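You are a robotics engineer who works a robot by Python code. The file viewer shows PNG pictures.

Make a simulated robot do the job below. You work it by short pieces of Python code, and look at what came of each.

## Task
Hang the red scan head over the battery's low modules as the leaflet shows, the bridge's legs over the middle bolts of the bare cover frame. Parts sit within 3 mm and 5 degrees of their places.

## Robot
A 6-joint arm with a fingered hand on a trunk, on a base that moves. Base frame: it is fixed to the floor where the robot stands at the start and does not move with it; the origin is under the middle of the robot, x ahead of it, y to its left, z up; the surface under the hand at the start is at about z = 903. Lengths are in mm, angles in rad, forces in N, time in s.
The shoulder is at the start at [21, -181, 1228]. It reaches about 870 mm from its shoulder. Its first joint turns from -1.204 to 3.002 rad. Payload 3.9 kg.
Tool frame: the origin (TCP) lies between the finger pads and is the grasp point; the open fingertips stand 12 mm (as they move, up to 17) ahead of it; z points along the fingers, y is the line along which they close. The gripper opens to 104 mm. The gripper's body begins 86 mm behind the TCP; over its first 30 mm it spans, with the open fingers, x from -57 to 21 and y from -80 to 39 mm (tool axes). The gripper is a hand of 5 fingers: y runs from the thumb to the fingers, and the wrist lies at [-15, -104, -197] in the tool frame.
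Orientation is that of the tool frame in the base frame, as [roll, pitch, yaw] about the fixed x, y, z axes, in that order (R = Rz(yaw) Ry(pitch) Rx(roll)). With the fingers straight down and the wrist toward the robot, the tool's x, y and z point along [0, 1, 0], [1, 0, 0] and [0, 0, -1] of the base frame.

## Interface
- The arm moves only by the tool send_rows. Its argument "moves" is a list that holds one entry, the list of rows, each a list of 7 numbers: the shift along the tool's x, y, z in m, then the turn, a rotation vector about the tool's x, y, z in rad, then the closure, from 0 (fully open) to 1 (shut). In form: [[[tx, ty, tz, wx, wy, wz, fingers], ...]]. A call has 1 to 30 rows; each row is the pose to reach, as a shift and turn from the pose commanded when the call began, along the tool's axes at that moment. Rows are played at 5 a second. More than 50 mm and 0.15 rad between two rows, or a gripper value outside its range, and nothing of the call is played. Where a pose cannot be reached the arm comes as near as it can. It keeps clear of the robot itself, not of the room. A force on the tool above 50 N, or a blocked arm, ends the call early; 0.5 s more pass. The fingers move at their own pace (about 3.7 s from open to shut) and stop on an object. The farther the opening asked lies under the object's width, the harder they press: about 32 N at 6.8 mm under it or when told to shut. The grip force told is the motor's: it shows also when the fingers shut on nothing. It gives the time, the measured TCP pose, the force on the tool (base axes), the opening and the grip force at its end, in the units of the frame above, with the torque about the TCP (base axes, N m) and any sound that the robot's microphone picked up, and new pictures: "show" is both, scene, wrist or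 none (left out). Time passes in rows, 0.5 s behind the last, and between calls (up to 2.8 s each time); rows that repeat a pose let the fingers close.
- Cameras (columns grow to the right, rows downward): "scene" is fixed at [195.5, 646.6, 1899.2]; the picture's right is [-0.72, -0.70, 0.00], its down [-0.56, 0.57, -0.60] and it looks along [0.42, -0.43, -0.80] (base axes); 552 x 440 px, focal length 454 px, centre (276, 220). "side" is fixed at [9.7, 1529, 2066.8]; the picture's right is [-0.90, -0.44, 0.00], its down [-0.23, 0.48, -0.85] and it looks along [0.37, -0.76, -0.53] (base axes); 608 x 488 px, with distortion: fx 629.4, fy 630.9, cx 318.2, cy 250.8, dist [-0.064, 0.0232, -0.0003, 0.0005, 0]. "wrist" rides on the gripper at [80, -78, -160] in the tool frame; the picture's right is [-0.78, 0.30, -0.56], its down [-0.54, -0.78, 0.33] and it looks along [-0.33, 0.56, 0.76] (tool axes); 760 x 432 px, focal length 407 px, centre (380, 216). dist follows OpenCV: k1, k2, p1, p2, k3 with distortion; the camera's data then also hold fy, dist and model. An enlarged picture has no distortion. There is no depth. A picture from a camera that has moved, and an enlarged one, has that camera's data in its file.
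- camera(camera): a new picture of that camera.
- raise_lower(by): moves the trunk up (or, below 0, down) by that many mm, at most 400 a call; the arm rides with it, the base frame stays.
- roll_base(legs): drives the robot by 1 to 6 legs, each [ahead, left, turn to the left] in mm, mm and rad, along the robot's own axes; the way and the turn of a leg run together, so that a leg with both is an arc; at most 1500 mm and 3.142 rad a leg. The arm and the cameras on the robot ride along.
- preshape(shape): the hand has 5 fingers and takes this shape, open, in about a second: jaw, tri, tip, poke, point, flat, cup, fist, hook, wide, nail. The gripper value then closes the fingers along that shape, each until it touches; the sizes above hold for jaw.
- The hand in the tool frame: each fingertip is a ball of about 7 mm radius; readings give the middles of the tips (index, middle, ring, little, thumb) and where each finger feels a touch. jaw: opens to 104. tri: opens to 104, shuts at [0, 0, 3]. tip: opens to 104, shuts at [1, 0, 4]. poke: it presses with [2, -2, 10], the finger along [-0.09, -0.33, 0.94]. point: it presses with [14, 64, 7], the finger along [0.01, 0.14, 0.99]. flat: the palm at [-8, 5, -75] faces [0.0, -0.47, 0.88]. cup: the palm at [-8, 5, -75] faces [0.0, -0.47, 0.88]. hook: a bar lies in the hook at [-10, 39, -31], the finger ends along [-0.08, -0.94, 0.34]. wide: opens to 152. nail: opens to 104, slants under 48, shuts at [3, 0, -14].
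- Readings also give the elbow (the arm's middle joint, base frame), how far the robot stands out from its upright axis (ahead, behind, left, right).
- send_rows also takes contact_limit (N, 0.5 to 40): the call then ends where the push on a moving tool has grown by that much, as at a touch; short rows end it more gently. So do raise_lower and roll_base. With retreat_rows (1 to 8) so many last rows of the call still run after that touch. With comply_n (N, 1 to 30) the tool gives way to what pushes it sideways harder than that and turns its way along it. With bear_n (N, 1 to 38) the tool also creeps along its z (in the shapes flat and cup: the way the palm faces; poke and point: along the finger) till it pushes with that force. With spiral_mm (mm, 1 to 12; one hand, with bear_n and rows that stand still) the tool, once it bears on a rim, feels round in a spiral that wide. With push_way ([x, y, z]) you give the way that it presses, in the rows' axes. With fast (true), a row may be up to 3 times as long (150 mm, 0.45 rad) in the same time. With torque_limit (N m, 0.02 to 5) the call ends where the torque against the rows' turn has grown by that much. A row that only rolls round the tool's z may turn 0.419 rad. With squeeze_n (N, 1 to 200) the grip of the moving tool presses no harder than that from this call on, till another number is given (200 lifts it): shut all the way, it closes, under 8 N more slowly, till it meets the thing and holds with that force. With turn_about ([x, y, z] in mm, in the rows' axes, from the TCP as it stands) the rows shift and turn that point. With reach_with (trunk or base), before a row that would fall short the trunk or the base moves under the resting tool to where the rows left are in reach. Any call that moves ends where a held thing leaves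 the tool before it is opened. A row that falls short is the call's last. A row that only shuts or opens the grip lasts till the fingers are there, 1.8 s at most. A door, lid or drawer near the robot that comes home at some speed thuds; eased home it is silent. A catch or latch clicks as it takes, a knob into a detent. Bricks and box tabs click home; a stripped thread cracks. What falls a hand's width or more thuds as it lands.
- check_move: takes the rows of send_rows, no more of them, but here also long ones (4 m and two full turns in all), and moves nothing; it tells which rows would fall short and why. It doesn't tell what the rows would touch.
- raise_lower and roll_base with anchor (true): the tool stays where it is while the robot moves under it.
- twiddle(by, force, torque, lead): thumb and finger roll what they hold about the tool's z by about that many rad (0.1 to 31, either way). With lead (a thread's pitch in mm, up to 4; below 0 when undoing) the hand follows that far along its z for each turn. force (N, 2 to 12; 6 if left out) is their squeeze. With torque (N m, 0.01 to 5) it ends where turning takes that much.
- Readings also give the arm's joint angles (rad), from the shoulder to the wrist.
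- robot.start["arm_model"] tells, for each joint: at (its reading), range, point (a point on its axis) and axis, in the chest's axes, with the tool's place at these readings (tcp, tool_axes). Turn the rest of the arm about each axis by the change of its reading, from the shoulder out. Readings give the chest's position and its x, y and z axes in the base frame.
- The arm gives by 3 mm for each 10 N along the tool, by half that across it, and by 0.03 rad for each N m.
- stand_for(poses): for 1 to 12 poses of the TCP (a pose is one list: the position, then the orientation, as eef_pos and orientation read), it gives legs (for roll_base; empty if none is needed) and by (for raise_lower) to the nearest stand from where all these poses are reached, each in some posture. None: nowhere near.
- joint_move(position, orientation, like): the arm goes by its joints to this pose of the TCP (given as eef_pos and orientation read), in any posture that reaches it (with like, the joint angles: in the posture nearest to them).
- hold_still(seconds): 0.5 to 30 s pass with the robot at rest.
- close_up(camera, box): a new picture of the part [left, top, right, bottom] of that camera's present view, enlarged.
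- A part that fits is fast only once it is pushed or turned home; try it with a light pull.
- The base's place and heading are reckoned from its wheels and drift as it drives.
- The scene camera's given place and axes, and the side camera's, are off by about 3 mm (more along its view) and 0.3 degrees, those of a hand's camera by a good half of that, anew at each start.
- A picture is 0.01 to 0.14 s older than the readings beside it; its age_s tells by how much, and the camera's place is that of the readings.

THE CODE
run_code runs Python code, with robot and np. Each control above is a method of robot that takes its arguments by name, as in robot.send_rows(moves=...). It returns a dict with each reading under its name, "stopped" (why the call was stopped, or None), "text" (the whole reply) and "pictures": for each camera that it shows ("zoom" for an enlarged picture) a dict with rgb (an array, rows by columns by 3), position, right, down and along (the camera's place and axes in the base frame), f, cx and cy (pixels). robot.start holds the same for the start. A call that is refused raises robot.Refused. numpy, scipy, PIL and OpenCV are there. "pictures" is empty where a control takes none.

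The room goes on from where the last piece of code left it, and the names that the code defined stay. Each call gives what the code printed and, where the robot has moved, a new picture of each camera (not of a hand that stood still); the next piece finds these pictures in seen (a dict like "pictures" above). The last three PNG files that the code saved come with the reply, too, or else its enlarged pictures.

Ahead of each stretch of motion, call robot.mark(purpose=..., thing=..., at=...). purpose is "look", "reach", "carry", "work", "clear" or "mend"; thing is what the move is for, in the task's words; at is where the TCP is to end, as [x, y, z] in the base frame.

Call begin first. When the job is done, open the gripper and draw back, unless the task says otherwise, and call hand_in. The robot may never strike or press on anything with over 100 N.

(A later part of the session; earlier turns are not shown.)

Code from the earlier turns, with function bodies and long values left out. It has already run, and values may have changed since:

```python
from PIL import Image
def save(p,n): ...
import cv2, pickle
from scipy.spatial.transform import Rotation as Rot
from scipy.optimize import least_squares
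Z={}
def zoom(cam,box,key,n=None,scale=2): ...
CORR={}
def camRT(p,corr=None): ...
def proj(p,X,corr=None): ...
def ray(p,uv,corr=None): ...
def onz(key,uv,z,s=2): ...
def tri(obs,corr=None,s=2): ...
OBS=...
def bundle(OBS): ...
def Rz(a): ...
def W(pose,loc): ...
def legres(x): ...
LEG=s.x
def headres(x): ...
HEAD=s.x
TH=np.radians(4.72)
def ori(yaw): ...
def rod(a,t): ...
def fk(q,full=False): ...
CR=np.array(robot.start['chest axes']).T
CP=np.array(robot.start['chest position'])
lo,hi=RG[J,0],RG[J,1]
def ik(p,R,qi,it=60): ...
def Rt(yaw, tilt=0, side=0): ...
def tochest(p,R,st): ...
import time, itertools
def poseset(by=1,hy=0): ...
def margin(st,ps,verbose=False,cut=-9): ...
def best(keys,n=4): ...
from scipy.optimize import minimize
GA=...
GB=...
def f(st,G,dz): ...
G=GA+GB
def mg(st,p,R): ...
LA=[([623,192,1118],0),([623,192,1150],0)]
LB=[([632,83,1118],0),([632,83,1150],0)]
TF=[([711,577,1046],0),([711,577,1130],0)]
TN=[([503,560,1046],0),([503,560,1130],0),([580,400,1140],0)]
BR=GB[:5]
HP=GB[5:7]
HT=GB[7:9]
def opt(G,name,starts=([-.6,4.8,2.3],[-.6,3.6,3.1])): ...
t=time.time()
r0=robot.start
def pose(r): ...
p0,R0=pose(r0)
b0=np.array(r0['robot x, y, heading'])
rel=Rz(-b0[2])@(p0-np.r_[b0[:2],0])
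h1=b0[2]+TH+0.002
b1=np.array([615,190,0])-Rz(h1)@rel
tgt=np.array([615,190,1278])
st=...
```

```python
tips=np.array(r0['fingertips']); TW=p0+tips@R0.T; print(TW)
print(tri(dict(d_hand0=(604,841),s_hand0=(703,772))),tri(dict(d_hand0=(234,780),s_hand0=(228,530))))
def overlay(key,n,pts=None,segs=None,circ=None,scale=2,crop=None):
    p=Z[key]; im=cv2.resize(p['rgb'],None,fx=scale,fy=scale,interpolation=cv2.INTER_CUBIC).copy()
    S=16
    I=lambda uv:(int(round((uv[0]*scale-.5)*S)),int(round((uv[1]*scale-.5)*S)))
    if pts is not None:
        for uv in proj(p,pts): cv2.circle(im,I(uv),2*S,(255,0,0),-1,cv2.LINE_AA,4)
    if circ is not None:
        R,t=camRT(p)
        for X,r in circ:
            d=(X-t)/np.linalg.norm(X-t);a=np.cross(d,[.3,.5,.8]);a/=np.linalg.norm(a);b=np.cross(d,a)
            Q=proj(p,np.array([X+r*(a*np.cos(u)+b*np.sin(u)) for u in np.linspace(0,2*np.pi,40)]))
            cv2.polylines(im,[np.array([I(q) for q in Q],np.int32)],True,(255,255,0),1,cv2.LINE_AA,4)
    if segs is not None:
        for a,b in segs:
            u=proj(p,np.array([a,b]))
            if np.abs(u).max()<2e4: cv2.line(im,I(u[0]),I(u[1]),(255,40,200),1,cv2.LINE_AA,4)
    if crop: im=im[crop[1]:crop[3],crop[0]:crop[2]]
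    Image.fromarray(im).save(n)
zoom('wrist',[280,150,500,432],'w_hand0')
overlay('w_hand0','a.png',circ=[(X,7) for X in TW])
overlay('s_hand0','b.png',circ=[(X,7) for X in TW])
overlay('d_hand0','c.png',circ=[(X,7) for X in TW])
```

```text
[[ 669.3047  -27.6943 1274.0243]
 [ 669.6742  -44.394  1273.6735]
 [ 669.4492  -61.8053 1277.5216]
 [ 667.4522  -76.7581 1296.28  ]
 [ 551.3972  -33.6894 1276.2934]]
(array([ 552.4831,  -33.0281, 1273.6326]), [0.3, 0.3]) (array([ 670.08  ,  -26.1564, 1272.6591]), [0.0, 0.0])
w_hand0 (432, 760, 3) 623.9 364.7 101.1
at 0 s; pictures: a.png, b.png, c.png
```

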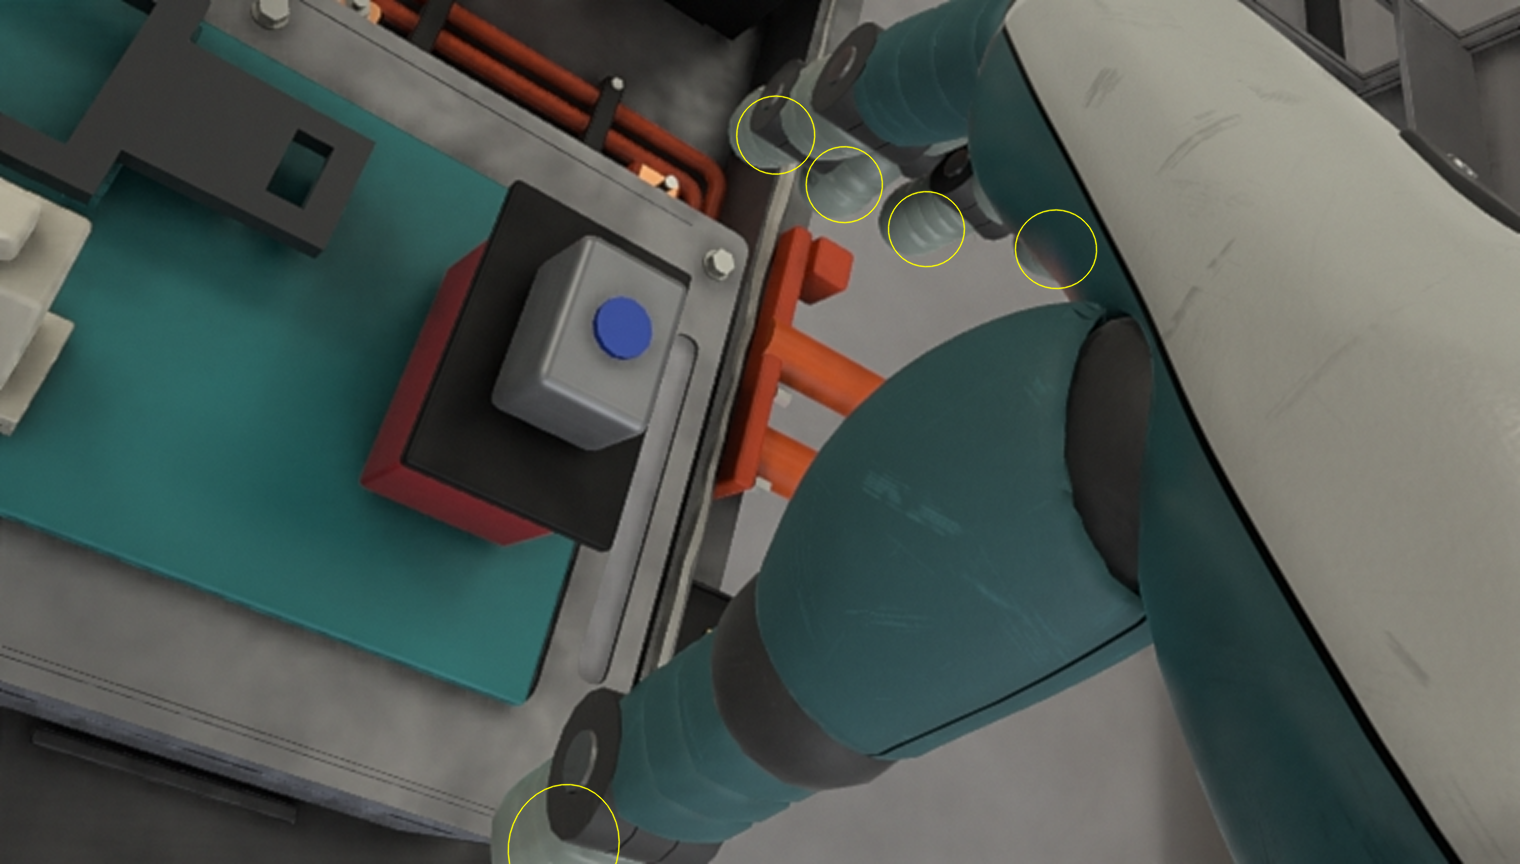

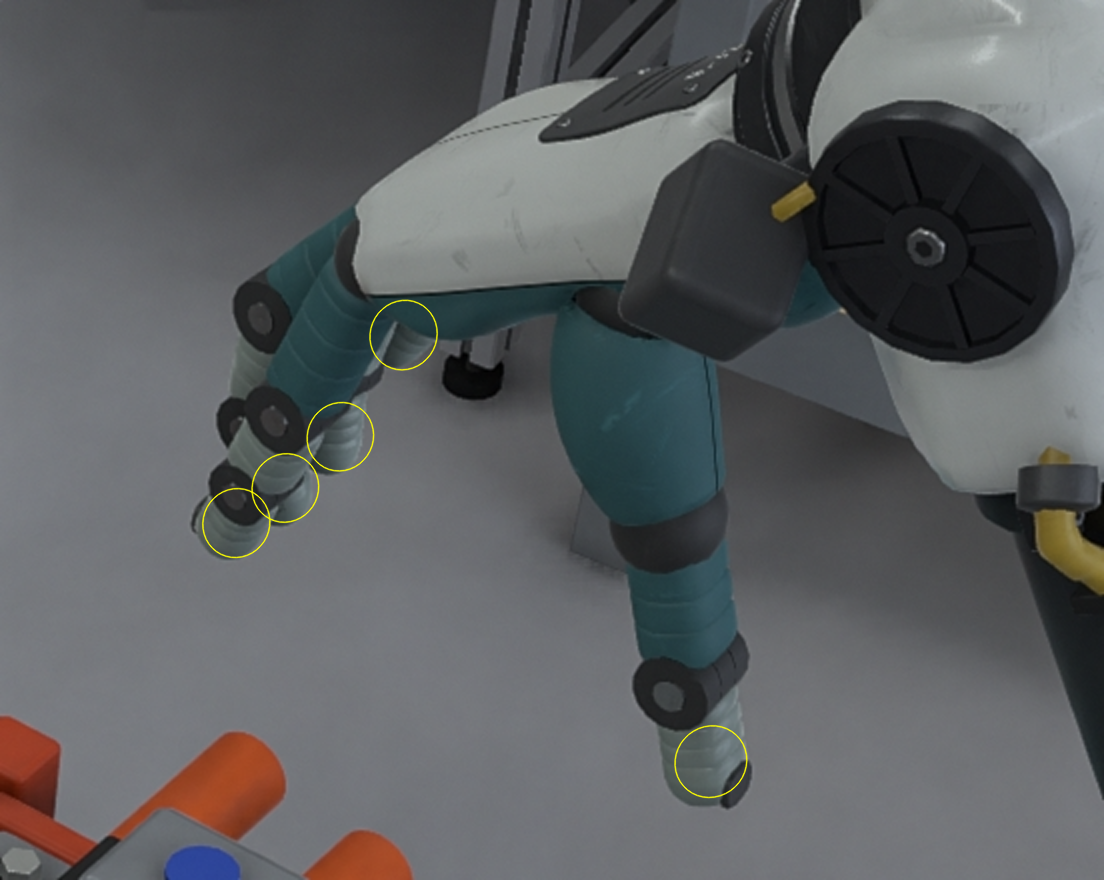

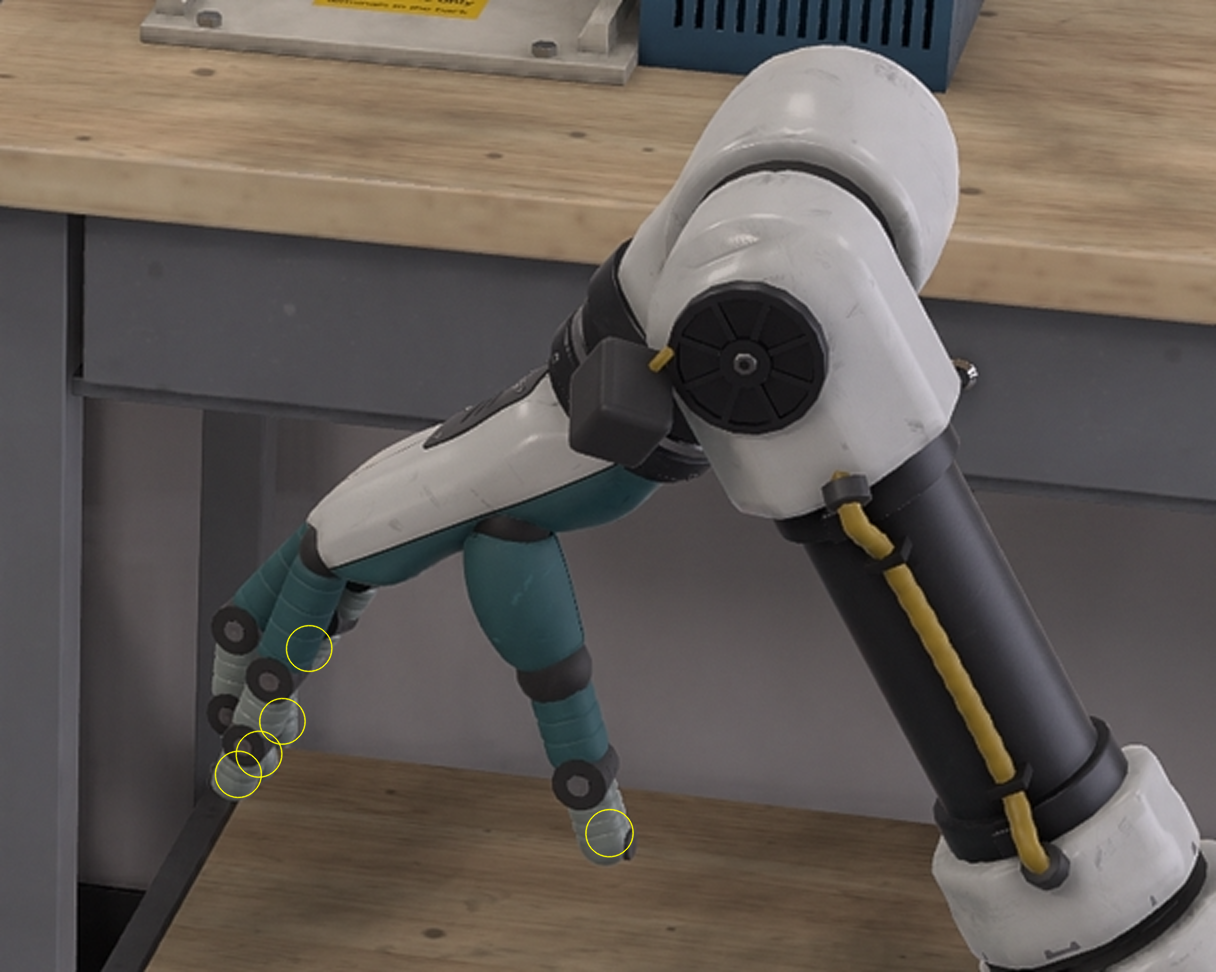

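```python
CTRL=[('s_hand0',TW[0],(228,527)),('d_hand0',TW[0],(235,777)),('s_hand0',TW[4],(703,765)),('d_hand0',TW[4],(604,836)),('s_hand0',TW[2],(335,442)),
('w_hand0',TW[0],(769,129)),('w_hand0',TW[1],(840,179)),('w_hand0',TW[2],(918,221))]
LEVEL=[['mA1','mA2','mB1','mB2','mCf','mCn'],['bRf','bRn','bLn','wRf','wRn','wLf','wLn','oLf','oLn','oRf','oRn'],['tF1','tF2','tN1','tN2']]
def bundle(OBS):
    names=list(OBS); X0=np.array([tri(OBS[n])[0] for n in names])
    cams=['scene','side','wrist']
    sig={'scene':np.r_[2,2,4,[.004]*3],'side':np.r_[2,2,4,[.004]*3],'wrist':np.r_[1.2,1.2,2,[.0022]*3]}
    def f(x):
        corr={c:x[6*i:6*i+6] for i,c in enumerate(cams)}; X=x[18:].reshape(-1,3); r=[]
        for c in cams: r+=list(corr[c]/sig[c])
        for n,P in zip(names,X):
            for k,uv in OBS[n].items(): r+=list((proj(Z[k],P,corr)[0]-np.array(uv)/2)/0.6)
        for k,P,uv in CTRL: r+=list((proj(Z[k],P,corr)[0]-np.array(uv)/2)/1.5)
        for g in LEVEL:
            z=np.array([X[names.index(n),2] for n in g]); r+=list((z-z.mean())/0.1)
        return np.array(r)
    s=least_squares(f,np.r_[np.zeros(18),X0.ravel()],x_scale='jac')
    C=np.linalg.inv(s.jac.T@s.jac); sd=np.sqrt(np.diag(C))[18:].reshape(-1,3)
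    return {c:s.x[6*i:6*i+6] for i,c in enumerate(cams)},dict(zip(names,s.x[18:].reshape(-1,3))),dict(zip(names,sd)),s
c,P,sd,s=bundle(OBS); CORR.update(c); print(c,s.cost)
for k in P: print(k,P[k].round(1),sd[k].round(1))
LEG=least_squares(legres,LEG).x;HEAD=least_squares(headres,HEAD).x;print(LEG,HEAD)
zoom('scene',[85,293,177,367],'s_F');zoom('scene',[153,355,245,429],'s_N')
zoom('side',[182,338,283,419],'d_F');zoom('side',[259,360,360,441],'d_N')
def tile(keys_pts,n,half=45,sc=5):
    ims=[]
    for k,X in keys_pts:
        p=Z[k];uv=proj(p,X);c=uv.mean(0).round().astype(int)
        x0,y0=c-half;im=cv2.resize(p['rgb'][y0:y0+2*half,x0:x0+2*half],None,fx=sc,fy=sc,interpolation=cv2.INTER_CUBIC).copy()
        for u in uv: cv2.circle(im,tuple(((u-[x0,y0])*sc).astype(int).tolist()),2,(255,0,0),-1)
        ims.append(im);print(k,x0,y0)
    Image.fromarray(np.vstack([np.hstack(ims[:2]),np.hstack(ims[2:])])).save(n)
F=np.array([P['tF1'],P['tF2']]);N=np.array([P['tN1'],P['tN2']])
tile([('s_F',F),('s_N',N),('d_F',F),('d_N',N)],'a.png',half=60,sc=4)
```

```text
{'scene': array([ 1.7494, -3.2657, -1.8175, -0.0035,  0.0023, -0.0008]), 'side': array([-1.5027, -0.5266, -1.3953, -0.0006,  0.0014,  0.0001]), 'wrist': array([ 0.1082,  1.3528, -1.456 ,  0.002 ,  0.0026, -0.0021])} 27.717828077244057
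mA1 [ 785.3   89.4 1025.1] [0.9 0.8 1.1]
mA2 [ 787.9   61.1 1025.1] [0.9 0.8 1.1]
mB1 [ 576.1   72.  1025.1] [0.7 0.8 1.1]
mB2 [ 578.3   43.8 1025.1] [0.7 0.8 1.1]
mCf [ 804.4 -140.8 1025.1] [1.  1.  1.1]
mCn [ 595.  -158.4 1025.1] [0.7 1.1 1.1]
bRf [ 748.6    8.6 1050.8] [0.8 0.8 1.1]
bRn [ 704.8    5.9 1050.8] [0.8 0.8 1.1]
bLn [ 684.4  250.3 1050.8] [0.8 0.8 1.1]
wRf [ 748.9   89.3 1050.8] [0.9 0.8 1.1]
wRn [ 692.4   84.9 1050.8] [0.8 0.8 1.1]
wLf [ 741.9  173.6 1050.8] [0.9 0.8 1.1]
wLn [ 685.3  168.9 1050.8] [0.8 0.8 1.1]
oLf [ 751.3  187.9 1050.8] [0.9 0.8 1.1]
oLn [ 673.5  181.6 1050.8] [0.8 0.8 1.1]
oRf [ 760.4   76.9 1050.8] [0.9 0.8 1.1]
oRn [ 682.5   70.7 1050.8] [0.8 0.8 1.1]
tF1 [711.5 562.6 961.3] [1.2 1.2 1.4]
tF2 [709.5 590.5 961.3] [1.2 1.3 1.4]
tN1 [502.7 545.4 961.3] [1.  1.2 1.4]
tN2 [500.5 573.4 961.3] [1.  1.2 1.4]
blue [ 693.4  -69.1 1136.7] [0.8 0.9 1.1]
[ 621.8053  191.2155    0.0833  630.6738   81.708     0.0793   31.9467   60.1082   23.0932   43.358    11.1168   23.901  1026.824  1044.2607
 1135.7977 1150.6196] [ 693.0487  -68.8356    0.082    96.7929   68.8338   82.8363   54.0695   48.5972   35.1997 1031.7726 1093.438  1099.1914 1133.3656]
s_F (440, 552, 3) 2701.2 1138.2 -434.1
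s_N (440, 552, 3) 2701.2 733.8 -802.7
d_F (486, 608, 3) 3731.6 815.3 -516.6
d_N (486, 608, 3) 3739.4 356.2 -648.8
s_F 201 154
s_N 196 157
d_F 243 184
d_N 245 185
at 0 s; pictures: a.png
```

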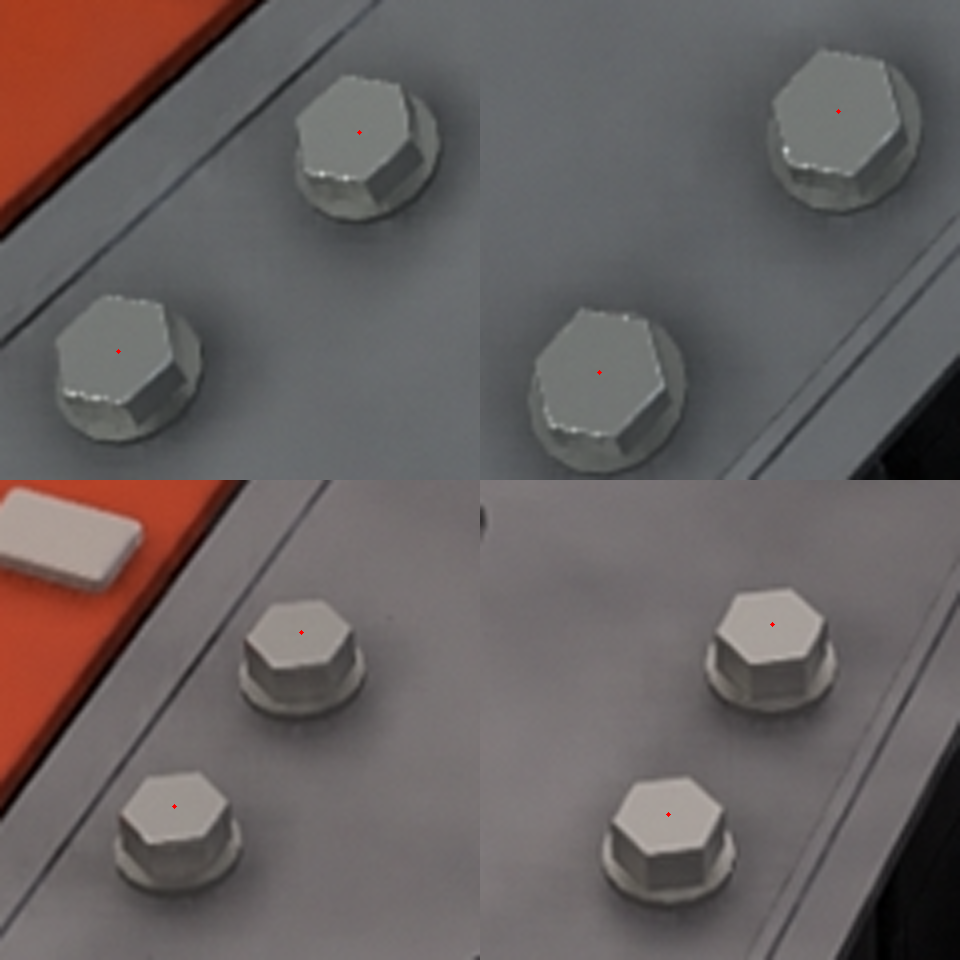

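```python
tgt=np.array([621,195,1205])
for by in (215,235):
  for dz in (0,60,120): print(by,dz,*mg((-5,by,h1-b0[2],dz),tgt,Rt(TH)))
for dz in (0,120):
  for u in np.linspace(0,1,6):
    st=np.array([-5,225,h1-b0[2],dz])*(1-u)+u*np.array([-64,518,.44,dz]); print(st.round(2),*mg(st,tgt,Rt(TH)))
for p,y in LA+LB+TF+TN:
    st=(-64,518,.44,120);m,q=mg(st,p,Rt(TH)); pts=fk(q,True)[2]; el=np.array([st[0],st[1],st[3]])+Rz(st[2])@(CP+CR@pts[2])
    print('  ',p,y,q.round(2),round(m,2),el.round())
```

```text
215 0 0.043065411530417375 [ 1.3024 -0.3584  1.2895 -0.3111 -1.9192  0.1049]
215 60 0.02135994972906652 [ 1.1472 -0.3801  1.3725 -0.3539 -1.8448  0.0773]
215 120 0.007576636246867552 [ 1.0049 -0.3939  1.4194 -0.3807 -1.7474  0.0602]
235 0 0.06626170667918263 [ 1.295  -0.3182  1.3231 -0.2805 -1.9409  0.0835]
235 60 0.06352746149742883 [ 1.1407 -0.3379  1.4061 -0.3183 -1.8675  0.0581]
235 120 0.05097349861787237 [ 0.9987 -0.3505  1.4534 -0.3413 -1.7709  0.0424]
[ -5.   225.     0.08   0.  ] 0.06288951192638803 [ 1.2985 -0.3385  1.3068 -0.2962 -1.9302  0.0938]
[-16.8  283.6    0.16   0.  ] 0.00944873771587007 [ 1.2796 -0.1214  1.4033 -0.1588 -1.9977  0.0606]
[-28.6  342.2    0.23   0.  ] -0.14045281427380515 [ 1.2585  0.1179  1.4666  0.0139 -2.0071  0.0577]
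[-40.4 400.8   0.3   0. ] -0.14423195022256727 [ 1.2295  0.3743  1.4933  0.2138 -2.0071  0.0746]
[-52.2  459.4    0.37   0.  ] 0.009846397687133246 [ 1.1899  0.6389  1.4751  0.4221 -1.9973  0.0887]
[-64.   518.     0.44   0.  ] 0.09857115596959165 [ 1.144   0.8939  1.4005  0.6114 -1.9086  0.0694]
[ -5.   225.     0.08 120.  ] 0.02896734015373159 [ 1.0017 -0.3725  1.4369 -0.3613 -1.7593  0.0509]
[-16.8  283.6    0.16 120.  ] 0.16959608752271382 [ 0.9845 -0.1348  1.5396 -0.1791 -1.8375  0.0508]
[-28.6  342.2    0.23 120.  ] 0.1279884958067068 [ 0.9507  0.1326  1.6125  0.0434 -1.8791  0.0937]
[-40.4 400.8   0.3 120. ] 0.14813058427202264 [ 0.8895  0.4302  1.6519  0.3045 -1.859   0.1701]
[-52.2  459.4    0.37 120.  ] 0.2577994848371732 [ 0.7835  0.7579  1.6488  0.5923 -1.7493  0.2552]
[-64.   518.     0.44 120.  ] 0.24699428551640365 [ 0.584   1.1295  1.5952  0.9155 -1.5143  0.3249]
   [623, 192, 1118] 0 [ 0.33  1.14  1.59  0.92 -1.26  0.38] 0.24 [ 222.  119. 1225.]
   [623, 192, 1150] 0 [ 0.4   1.16  1.6   0.93 -1.34  0.37] 0.23 [ 230.  120. 1234.]
   [632, 83, 1118] 0 [ 0.36  1.26  1.27  1.14 -1.14  0.07] 0.16 [ 221.  104. 1260.]
   [632, 83, 1150] 0 [ 0.44  1.27  1.28  1.13 -1.22  0.07] 0.15 [ 227.  105. 1268.]
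   [711, 577, 1046] 0 [ 1.09  0.02  0.69 -0.21 -1.13  0.37] 0.18 [ 308.  485. 1208.]
   [711, 577, 1130] 0 [ 1.18  0.02  0.79 -0.2  -1.32  0.33] 0.22 [ 319.  490. 1237.]
   [503, 560, 1046] 0 [ 0.48 -0.22  1.82 -0.42 -1.62  0.22] 0.19 [ 150.  496. 1067.]
   [503, 560, 1130] 0 [ 0.66 -0.23  1.87 -0.46 -1.84  0.16] 0.17 [ 191.  519. 1101.]
   [580, 400, 1140] 0 [ 0.63  0.44  1.85  0.23 -1.82  0.36] 0.18 [ 266.  317. 1115.]
at 0 s; pictures: none, as the robot has not moved
```

```python
for a,b in [((778,522),(762,232)),((806,610),(800,280)),((793,462),(760,210)),((988,240),(832,70)),((1068,242),(886,60))]:
    print(tri(dict(s_floor=a,d_floor=b)))
zoom('side',[430,110,608,350],'d_rob','a.png')
```

```text
(array([ 156.5463,  126.395 , 1016.6229]), [1.1, 1.1])
(array([ 122.873 ,  150.5472, 1004.0885]), [1.8, 1.8])
(array([ 166.2833,   81.927 , 1001.3354]), [0.1, 0.1])
(array([ 154.7712, -120.7187,  999.5772]), [0.2, 0.2])
(array([ 120.2549, -152.2001,  999.7334]), [0.4, 0.4])
d_rob (486, 608, 3) 1260.2 -45.7 285.3
at 0 s; pictures: a.png
```

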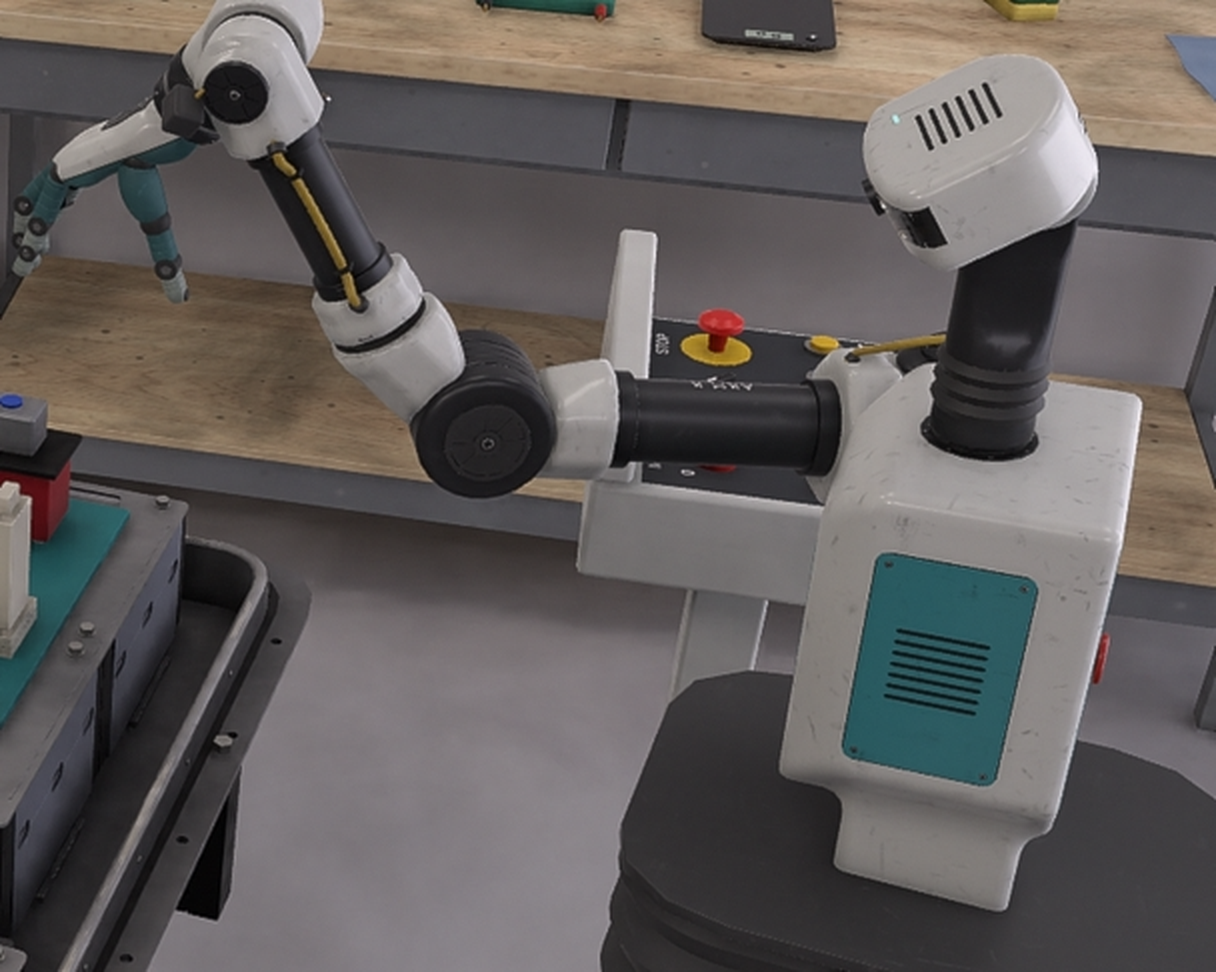

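```python
def dcol(X):
    a=np.abs(X[:2])-np.array([168-75,160-75]); d2=np.linalg.norm(np.maximum(a,0))+min(a.max(),0)-75
    v=np.array([d2,X[2]-1000]); return np.linalg.norm(np.maximum(v,0))+min(v.max(),0)
def clr(q):
    pts=fk(q,True)[2]@CR.T+CP
    return min(dcol(pts[2])-62,min(dcol(pts[1]*(1-u)+pts[2]*u) for u in (.6,.7,.8,.9))-42)
def mg(st,p,R):
    pc,Rc=tochest(p,R,st)
    az=np.arctan2(-(pc[1]+180),pc[0])
    q,e=ik(pc,Rc,[0.9,np.clip(az,-.3,1.0),1.3,0.3*az,-1.5,0],30)
    return (min((q-lo).min(),(hi-q).min(),(q[2]-0.25)/2.5,(1.5-q[1])/1.5,clr(q)/150) if e<2e-3 else -e-0.3),q
def f4(s,G): return -min(mg((s[0]*100,s[1]*100,s[2]/5,np.clip(s[3]*100,-300,120)),p,Rt(TH+y*np.pi/2))[0] for p,y in G)
def opt(G,name,starts=([-.6,5.2,2.2,.8],[-.6,3.8,2.8,.6],[-1.8,3.6,3.3,.5])):
    bestr=None
    for s0 in starts:
        s=minimize(f4,s0,args=(G,),method='Nelder-Mead',options=dict(maxfev=170,initial_simplex=np.array(s0)+np.vstack([np.zeros(4),-np.eye(4)*.3])))
        if bestr is None or s.fun<bestr.fun: bestr=s
    s=bestr;st=(s.x[0]*100,s.x[1]*100,s.x[2]/5,min(120,s.x[3]*100));print(name,np.round(st,2),round(-s.fun,3)); return st
t=time.time()
opt(LA+TF,'A-F');opt(LB+TN,'B-N');opt(LA+TN,'A-N');opt(LB+TF,'B-F');opt(LA+LB+TF+TN,'legs');opt(BR+HP+HT,'br+head');opt(LB+TN+BR,'B-N+br');opt(LB+TN+BR+HP+HT,'B-N+br+head');print(time.time()-t)
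```

```text
A-F [ 10.35 707.49   0.12 120.  ] 0.363
B-N [-179.25  339.7     0.67  120.  ] 0.33
A-N [-180.51  375.92    0.68  118.49] 0.391
B-F [-18.07 589.78   0.27  47.31] 0.324
legs [-95.89 480.02   0.54  60.03] 0.063
br+head [-58.69 377.99   0.56 120.  ] 0.219
B-N+br [-100.56  450.88    0.53   57.23] 0.097
B-N+br+head [-73.41 363.07   0.54  57.88] 0.015
61.3802444934845
at 0 s; pictures: none, as the robot has not moved
```

```python
def rep(st,G): print(st,[round(float(mg(st,p,Rt(TH+y*np.pi/2))[0]),2) for p,y in G])
mid=[([660,330,1150],0),([690,450,1130],0)]
for dz in (80,115):
  for st in [(-40,480,.46),(-20,480,.45),(-10,450,.48),(0,430,.5),(0,400,.55)]: rep(st+(dz,),LA+mid+TF)
  for st in [(-179,340,.67),(-150,370,.62),(-150,400,.58),(-160,420,.55)]: rep(st+(dz,),LB+TN)
  rep((-59,378,.56,dz),BR+HP+HT)
```

```text
(-40, 480, 0.46, 80) [-0.32, 0.03, 0.22, 0.34, 0.25, 0.26]
(-20, 480, 0.45, 80) [-0.42, -0.47, 0.17, 0.29, 0.3, 0.31]
(-10, 450, 0.48, 80) [-0.49, -0.47, 0.13, 0.27, 0.3, 0.31]
(0, 430, 0.5, 80) [-0.54, -0.51, 0.09, 0.25, 0.29, 0.29]
(0, 400, 0.55, 80) [-0.59, -0.56, 0.07, 0.25, 0.29, 0.3]
(-179, 340, 0.67, 80) [0.33, 0.32, 0.33, 0.33, 0.37]
(-150, 370, 0.62, 80) [0.28, 0.29, 0.27, 0.27, 0.28]
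(-150, 400, 0.58, 80) [0.32, 0.33, 0.27, 0.27, 0.28]
(-160, 420, 0.55, 80) [0.26, 0.25, 0.29, 0.29, 0.31]
(-59, 378, 0.56, 80) [0.39, 0.4, 0.24, 0.24, 0.36, 0.22, 0.18, 0.22, 0.23]
(-40, 480, 0.46, 115) [0.01, -0.31, 0.29, 0.41, 0.23, 0.26]
(-20, 480, 0.45, 115) [-0.42, -0.35, 0.25, 0.36, 0.28, 0.31]
(-10, 450, 0.48, 115) [-0.49, -0.49, 0.21, 0.34, 0.28, 0.31]
(0, 430, 0.5, 115) [-0.55, -0.54, 0.17, 0.31, 0.29, 0.29]
(0, 400, 0.55, 115) [-0.61, -0.59, 0.15, 0.31, 0.27, 0.3]
(-179, 340, 0.67, 115) [0.33, 0.33, 0.33, 0.33, 0.4]
(-150, 370, 0.62, 115) [0.28, 0.28, 0.26, 0.27, 0.34]
(-150, 400, 0.58, 115) [0.32, 0.32, 0.22, 0.27, 0.34]
(-160, 420, 0.55, 115) [0.26, 0.26, 0.24, 0.29, 0.38]
(-59, 378, 0.56, 115) [0.37, 0.4, 0.22, 0.25, 0.36, 0.22, 0.22, 0.22, 0.22]
at 0 s; pictures: none, as the robot has not moved
```

```python
S1=(-45,550,.36,90); rep(S1,LA+mid+TF)
tgt=np.array([621,195,1200])
for u in np.linspace(0,1,6):
    st=np.array([-15,235,h1-b0[2],90])*(1-u)+u*np.array(S1); print(st.round(2),*mg(st,tgt,Rt(TH)))
def show(r,keys=('time_s','eef_pos','orientation','force','moment','grip_width','finger_force','fingertips','joint angles','robot x, y, heading','chest position')):
    print('stopped:',r['stopped']); print('; '.join(f'{k}: {r[k]}' for k in keys if k in r))
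def leg_to(r,x,y,h):
    b=np.array(r['robot x, y, heading']); dh=h-b[2]; d=Rz(-b[2])@np.array([x-b[0],y-b[1],0])
    k=1 if abs(dh)<1e-6 else (dh/2)/np.sin(dh/2)
    v=k*(Rz(-dh/2)@d); return [float(v[0]),float(v[1]),float(dh)]
robot.mark(purpose='reach',thing="first of the bridge's legs",at=[622,193,1120])
r=robot.preshape(shape='tri'); print(r['text'])
r=robot.roll_base(legs=[leg_to(r,-15,235,h1)]); print(r['text'])
```

```text
(-45, 550, 0.36, 90) [0.3, 0.3, 0.3, 0.4, 0.25, 0.27]
[-15.   235.     0.08  90.  ] 0.06946722203292349 [ 1.0771 -0.332   1.391  -0.3152 -1.7893  0.061 ]
[-21.   298.     0.14  90.  ] 0.1389996904307742 [ 1.052  -0.1133  1.503  -0.1466 -1.8681  0.0431]
[-27.   361.     0.19  90.  ] 0.09499547048758705 [ 1.0182  0.1348  1.5798  0.0636 -1.9121  0.0671]
[-33.   424.     0.25  90.  ] 0.10730679247655273 [ 0.9664  0.4093  1.6185  0.3093 -1.8998  0.1199]
[-39.  487.    0.3  90. ] 0.193400440175709 [ 0.8878  0.7024  1.6101  0.5711 -1.8137  0.172 ]
[-45.   550.     0.36  90.  ] 0.3330447187351684 [ 0.7707  1.0004  1.5453  0.8322 -1.6535  0.1882]
time_s: 0.9
eef_pos: [610.7, -33.1, 1278.0]
orientation: [-3.138, -0.005, 1.569]
force: [0.6, -0.8, -0.1]
moment: [0.0, 0.02, -0.01]
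grip_width: 102.1
finger_force: 0.1
shape: tri
fingertips: [[7.6, 57.8, 2.8], [-9.7, 59.2, 4.3], [-24.4, -7.9, -50.0], [-36.1, -10.8, -55.2], [-0.4, -59.4, 1.4]]
joint angles: [1.504, -0.41, 0.0, 1.141, -0.302, -1.984, 0.183]
elbow: [327.6, -49.8, 1224.1]
trunk travel left (down, up): [-332.0, 125.0]
robot x, y, heading: [1.4, -1.1, 0.007]
stands out: [686.0, 284.0, 284.0, 284.0]
chest position: [-16.3, -1.4, 1228.4]
chest axes: [[0.999, 0.0, -0.0444], [0.0, 1.0, 0.0009], [0.0444, -0.0009, 0.999]]
time_s: 3.2
eef_pos: [596.6, 254.9, 1277.4]
orientation: [-3.137, -0.001, 1.655]
force: [0.3, -0.3, 0.0]
moment: [-0.01, 0.03, -0.02]
grip_width: 102.1
finger_force: 0.1
shape: tri
fingertips: [[7.6, 57.8, 2.8], [-9.7, 59.2, 4.3], [-24.7, -6.7, -54.8], [-35.8, -9.8, -61.5], [0.1, -60.4, 1.5]]
joint angles: [1.504, -0.412, 0.0, 1.143, -0.302, -1.986, 0.183]
elbow: [311.4, 211.5, 1225.7]
trunk travel left (down, up): [-332.0, 125.0]
robot x, y, heading: [-15.6, 233.4, 0.09]
stands out: [686.0, 285.0, 288.0, 284.0]
chest position: [-31.5, 234.0, 1228.2]
chest axes: [[0.9954, 0.0844, -0.0443], [-0.0845, 0.9964, 0.0001], [0.0442, 0.0036, 0.999]]
at 3 s; pictures: scene, wrist, side
```

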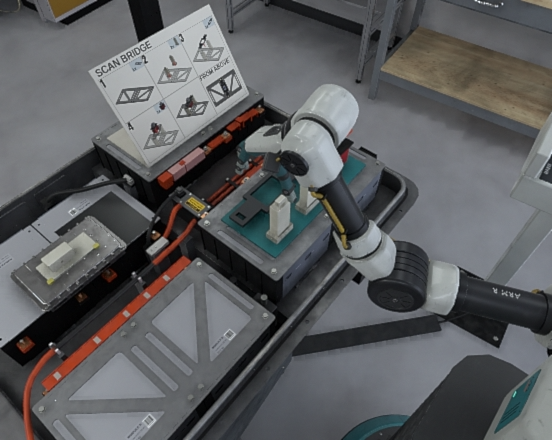

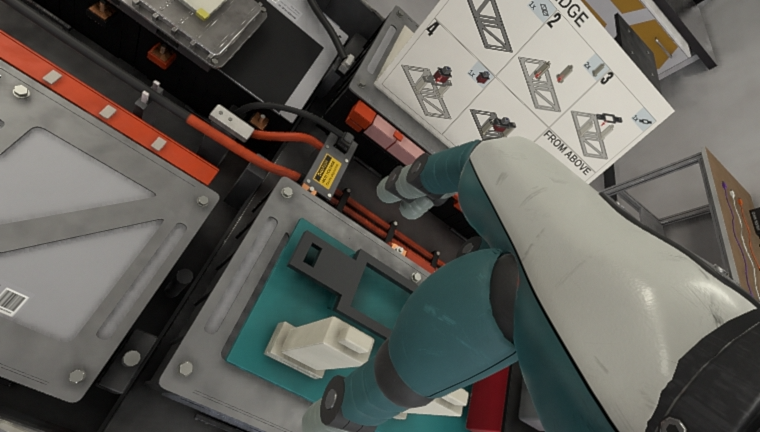

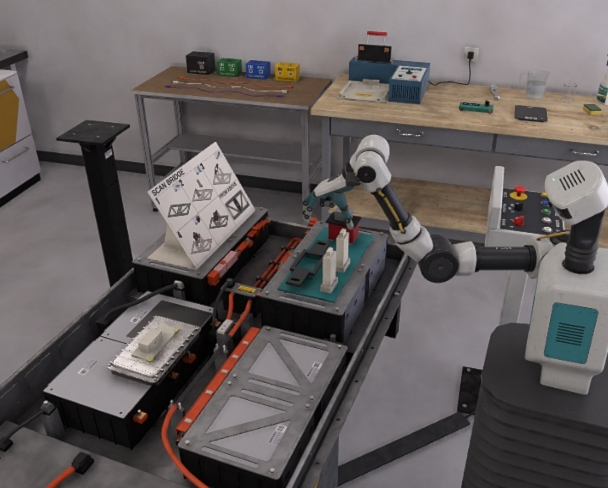

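```python
from scipy.interpolate import PchipInterpolator
LAST=r
def mkrows(way,g,step=35,astep=0.1,ease=True,r=None,hold=0,nmin=2):
    """way: list of (pos, R or None) in the robot's reckoned frame; g: closure or (g0,g1)"""
    p0,R0=pose(r or LAST)
    Ps=[p0];Vs=[np.zeros(3)]
    for p,R in way:
        Ps.append(np.array(p,float));Vs.append(Vs[-1] if R is None else Rot.from_matrix(R0.T@R).as_rotvec())
    Ps=np.array(Ps);Vs=np.array(Vs)
    d=np.maximum(np.maximum(np.linalg.norm(np.diff(Ps,axis=0),axis=1)/step,np.linalg.norm(np.diff(Vs,axis=0),axis=1)/astep),1e-3)
    s=np.r_[0,np.cumsum(d)];fn=PchipInterpolator(s,np.hstack([Ps,Vs]))
    if ease:
        n=max(nmin,int(np.ceil(s[-1]+2)));w=np.minimum(np.minimum(np.arange(1,n+1),np.arange(n,0,-1))/3,1)
    else:
        n=max(nmin,int(np.ceil(s[-1])));w=np.ones(n)
    u=np.cumsum(w)/w.sum();Y=fn(u*s[-1])
    gs=np.full(n,g) if np.isscalar(g) else g[0]+(g[1]-g[0])*u
    rows=[[*map(float,R0.T@(y[:3]-p0)/1000),*map(float,y[3:]),float(gg)] for y,gg in zip(Y,gs)]
    return rows+[rows[-1]]*hold
def send(rows,**k):
    global LAST
    r=robot.send_rows(moves=[rows],**k);LAST=r;show(r)
    ex=[l for l in r['text'].split('\n') if not any(l.startswith(a) for a in ('time_s','eef_pos','orientation','force:','moment','grip_width','finger_force','shape','fingertips','joint angles','elbow','trunk','robot x','stands out','chest'))]
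    if ex: print(ex)
    return r
r=send(mkrows([([621,193,1200],Rt(TH))],0.4))
if not r['stopped']:
    r=robot.raise_lower(by=90,anchor=True);show(r);LAST=r
if not r['stopped']:
    r=robot.roll_base(legs=[leg_to(r,S1[0],S1[1],S1[2]+.006)],anchor=True);LAST=r;print(r['text'])
```

```text
stopped: None
time_s: 5.3; eef_pos: [618.8, 192.5, 1201.6]; orientation: [-3.137, -0.003, 1.655]; force: [0.5, 0.5, 0.4]; moment: [0.01, 0.01, 0.0]; grip_width: 61.8; finger_force: 0.0; fingertips: [[8.5, 38.3, 4.4], [-9.5, 37.6, 3.7], [-24.7, -6.7, -54.8], [-35.7, -8.2, -61.6], [0.0, -39.1, 2.5]]; joint angles: [1.3, -0.305, 0.0, 1.306, -0.264, -1.929, 0.086]; robot x, y, heading: [-15.6, 233.3, 0.09]; chest position: [-30.7, 233.3, 1228.6]
["joints allow a turn about the tool's z of: [1.047, -0.873]"]
stopped: None
time_s: 7.5; eef_pos: [619.2, 192.4, 1199.9]; orientation: [-3.137, -0.003, 1.655]; force: [1.1, -1.1, 0.1]; moment: [0.0, -0.03, 0.0]; grip_width: 61.8; finger_force: 0.1; fingertips: [[8.5, 38.3, 4.4], [-9.5, 37.6, 3.7], [-24.7, -6.7, -54.8], [-35.7, -8.2, -61.6], [0.0, -39.1, 2.5]]; joint angles: [1.051, -0.321, 0.0, 1.367, -0.298, -1.777, 0.066]; robot x, y, heading: [-15.6, 233.3, 0.09]; chest position: [-40.0, 231.6, 1319.1]
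time_s: 14.4
eef_pos: [619.5, 191.7, 1200.6]
orientation: [3.138, -0.005, 1.661]
force: [0.0, 0.2, -0.4]
moment: [-0.03, -0.02, -0.01]
grip_width: 61.8
finger_force: 0.0
shape: tri
fingertips: [[8.5, 38.3, 4.4], [-9.5, 37.6, 3.7], [-24.7, -6.7, -54.8], [-35.7, -8.2, -61.6], [0.0, -39.1, 2.5]]
joint angles: [0.75, 0.984, 0.0, 1.538, 0.819, -1.66, 0.176]
elbow: [265.7, 176.9, 1203.7]
trunk travel left (down, up): [-422.0, 35.0]
robot x, y, heading: [-45.3, 552.3, 0.361]
stands out: [559.0, 307.0, 284.0, 636.0]
chest position: [-67.7, 535.4, 1319.4]
chest axes: [[0.9348, 0.3552, -0.0049], [-0.3552, 0.9348, 0.0041], [0.006, -0.0021, 1.0]]
at 14 s; pictures: scene, wrist, side
```

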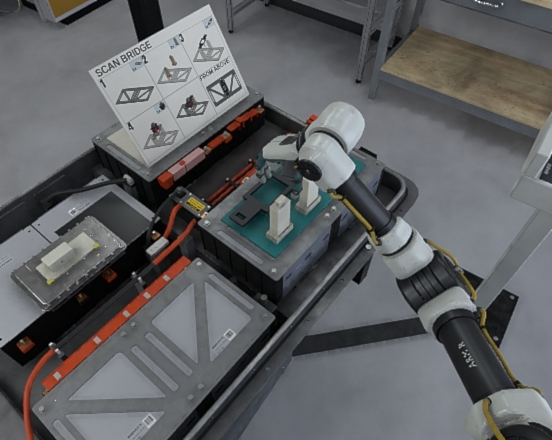

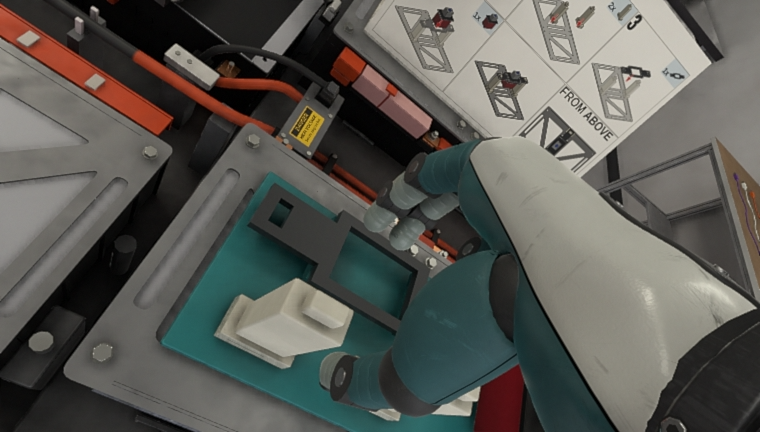

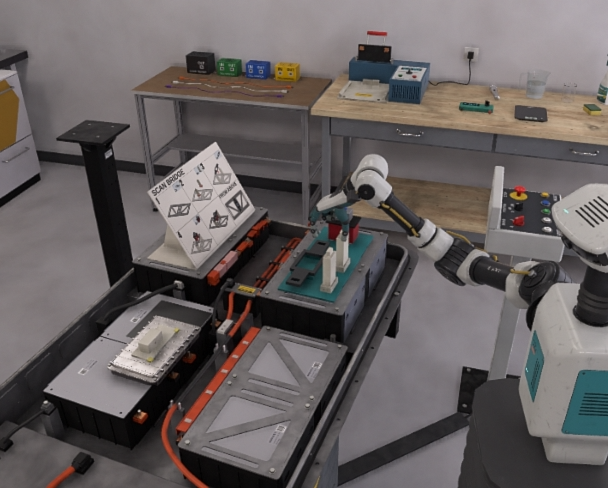

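```python
ODO=np.zeros(4) # x,y,yaw (about PIV), z : reckoned -> world
PIV=np.array([620,300,0.])
def r2w(p,R=None,o=None):
    o=ODO if o is None else o
    pw=(np.asarray(p)-PIV)@Rz(o[2]).T+PIV+np.array([o[0],o[1],o[3]])
    return pw if R is None else (pw,Rz(o[2])@R)
def w2r(p,R=None,o=None):
    o=ODO if o is None else o
    pr=(np.asarray(p)-PIV-np.array([o[0],o[1],o[3]]))@Rz(o[2])+PIV
    return pr if R is None else (pr,Rz(-o[2])@R)
def camRT(p,corr=None):
    R=np.array([p['right'],p['down'],p['along']]).T
    U,_,Vt=np.linalg.svd(R); R=U@Vt
    t=np.array(p['position'],float)
    if 'odo' in p: t,R=r2w(t,R,p['odo'])
    c=(CORR if corr is None else corr).get(p['cam'])
    if c is not None:
        t=t+R@c[:3]; R=R@Rot.from_rotvec(c[3:]).as_matrix()
    return R,t
def zoom(cam,box,key,n=None,scale=2):
    z=robot.close_up(camera=cam,box=[float(b) for b in box]); p=z['pictures']['zoom']; p['cam']=cam; Z[key]=p
    if cam=='wrist': p['odo']=ODO
    if n:
        im=Image.fromarray(p['rgb']); im=im.resize((im.width*scale,im.height*scale),Image.LANCZOS); im.save(n)
    return p
def boxsegs(a,b,z0,z1,c=(0,0)):
    V=lambda sx,sy,z:np.array([c[0]+sx*a/2,c[1]+sy*b/2,z]);C=[(1,1),(1,-1),(-1,-1),(-1,1)];S=[]
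    for i in range(4):
        S+=[(V(*C[i],z0),V(*C[(i+1)%4],z0)),(V(*C[i],z1),V(*C[(i+1)%4],z1)),(V(*C[i],z0),V(*C[i],z1))]
    return S
legS=boxsegs(32,60,0,17.5)+boxsegs(23.2,43.4,17.5,109)+boxsegs(11.1,23.9,109,123.8)
brS=boxsegs(111.4,78,-9,0)+boxsegs(84.5,56.6,-9,0)+boxsegs(245.2,44.4,-9,0)+boxsegs(12.7,25.3,-9,0,(104.8,0))+boxsegs(12.7,25.3,-9,0,(-104.8,0))
hdS=boxsegs(82.8,54,0,61.7)+boxsegs(96.8,68.8,61.7,67.4)+boxsegs(48.6,35.2,67.4,101.6)
def xf(S,p,R): return [(p+R@a,p+R@b) for a,b in S]
pA=np.array([LEG[0],LEG[1],LEG[12]]);pB=np.array([LEG[3],LEG[4],LEG[12]])
pBr=np.mean([P[k] for k in ('wRf','wRn','wLf','wLn','oLf','oLn','oRf','oRn')],0);pH=np.array([HEAD[0],HEAD[1],HEAD[9]])
print(pA,pB,pBr,pH)
zoom('wrist',[60,120,480,400],'w1');zoom('scene',[235,135,335,250],'s1');zoom('side',[285,185,385,300],'d1')
print(Z['s1']['position'],Z['d1']['position'],Z['s1']['right'])
p,R=pose(LAST);TW=p+np.array(LAST['fingertips'])@R.T
S=xf(legS,pA,Rz(TH))+xf(brS,pBr,Rz(TH+np.pi/2))
for k,n in (('w1','a.png'),('s1','b.png'),('d1','c.png')): overlay(k,n,pts=np.array([P['mA1'],P['mA2']]),segs=S,circ=[(X,7) for X in TW])
```

```text
[ 621.8053  191.2155 1026.824 ] [ 630.6738   81.708  1026.824 ] [ 717.012   129.2199 1050.8053] [ 693.0487  -68.8356 1031.7726]
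[ 195.5  646.6 1899.2] [   9.7 1529.  2066.8] [-0.7154 -0.6987  0.    ]
at 14 s; pictures: a.png, b.png, c.png
```

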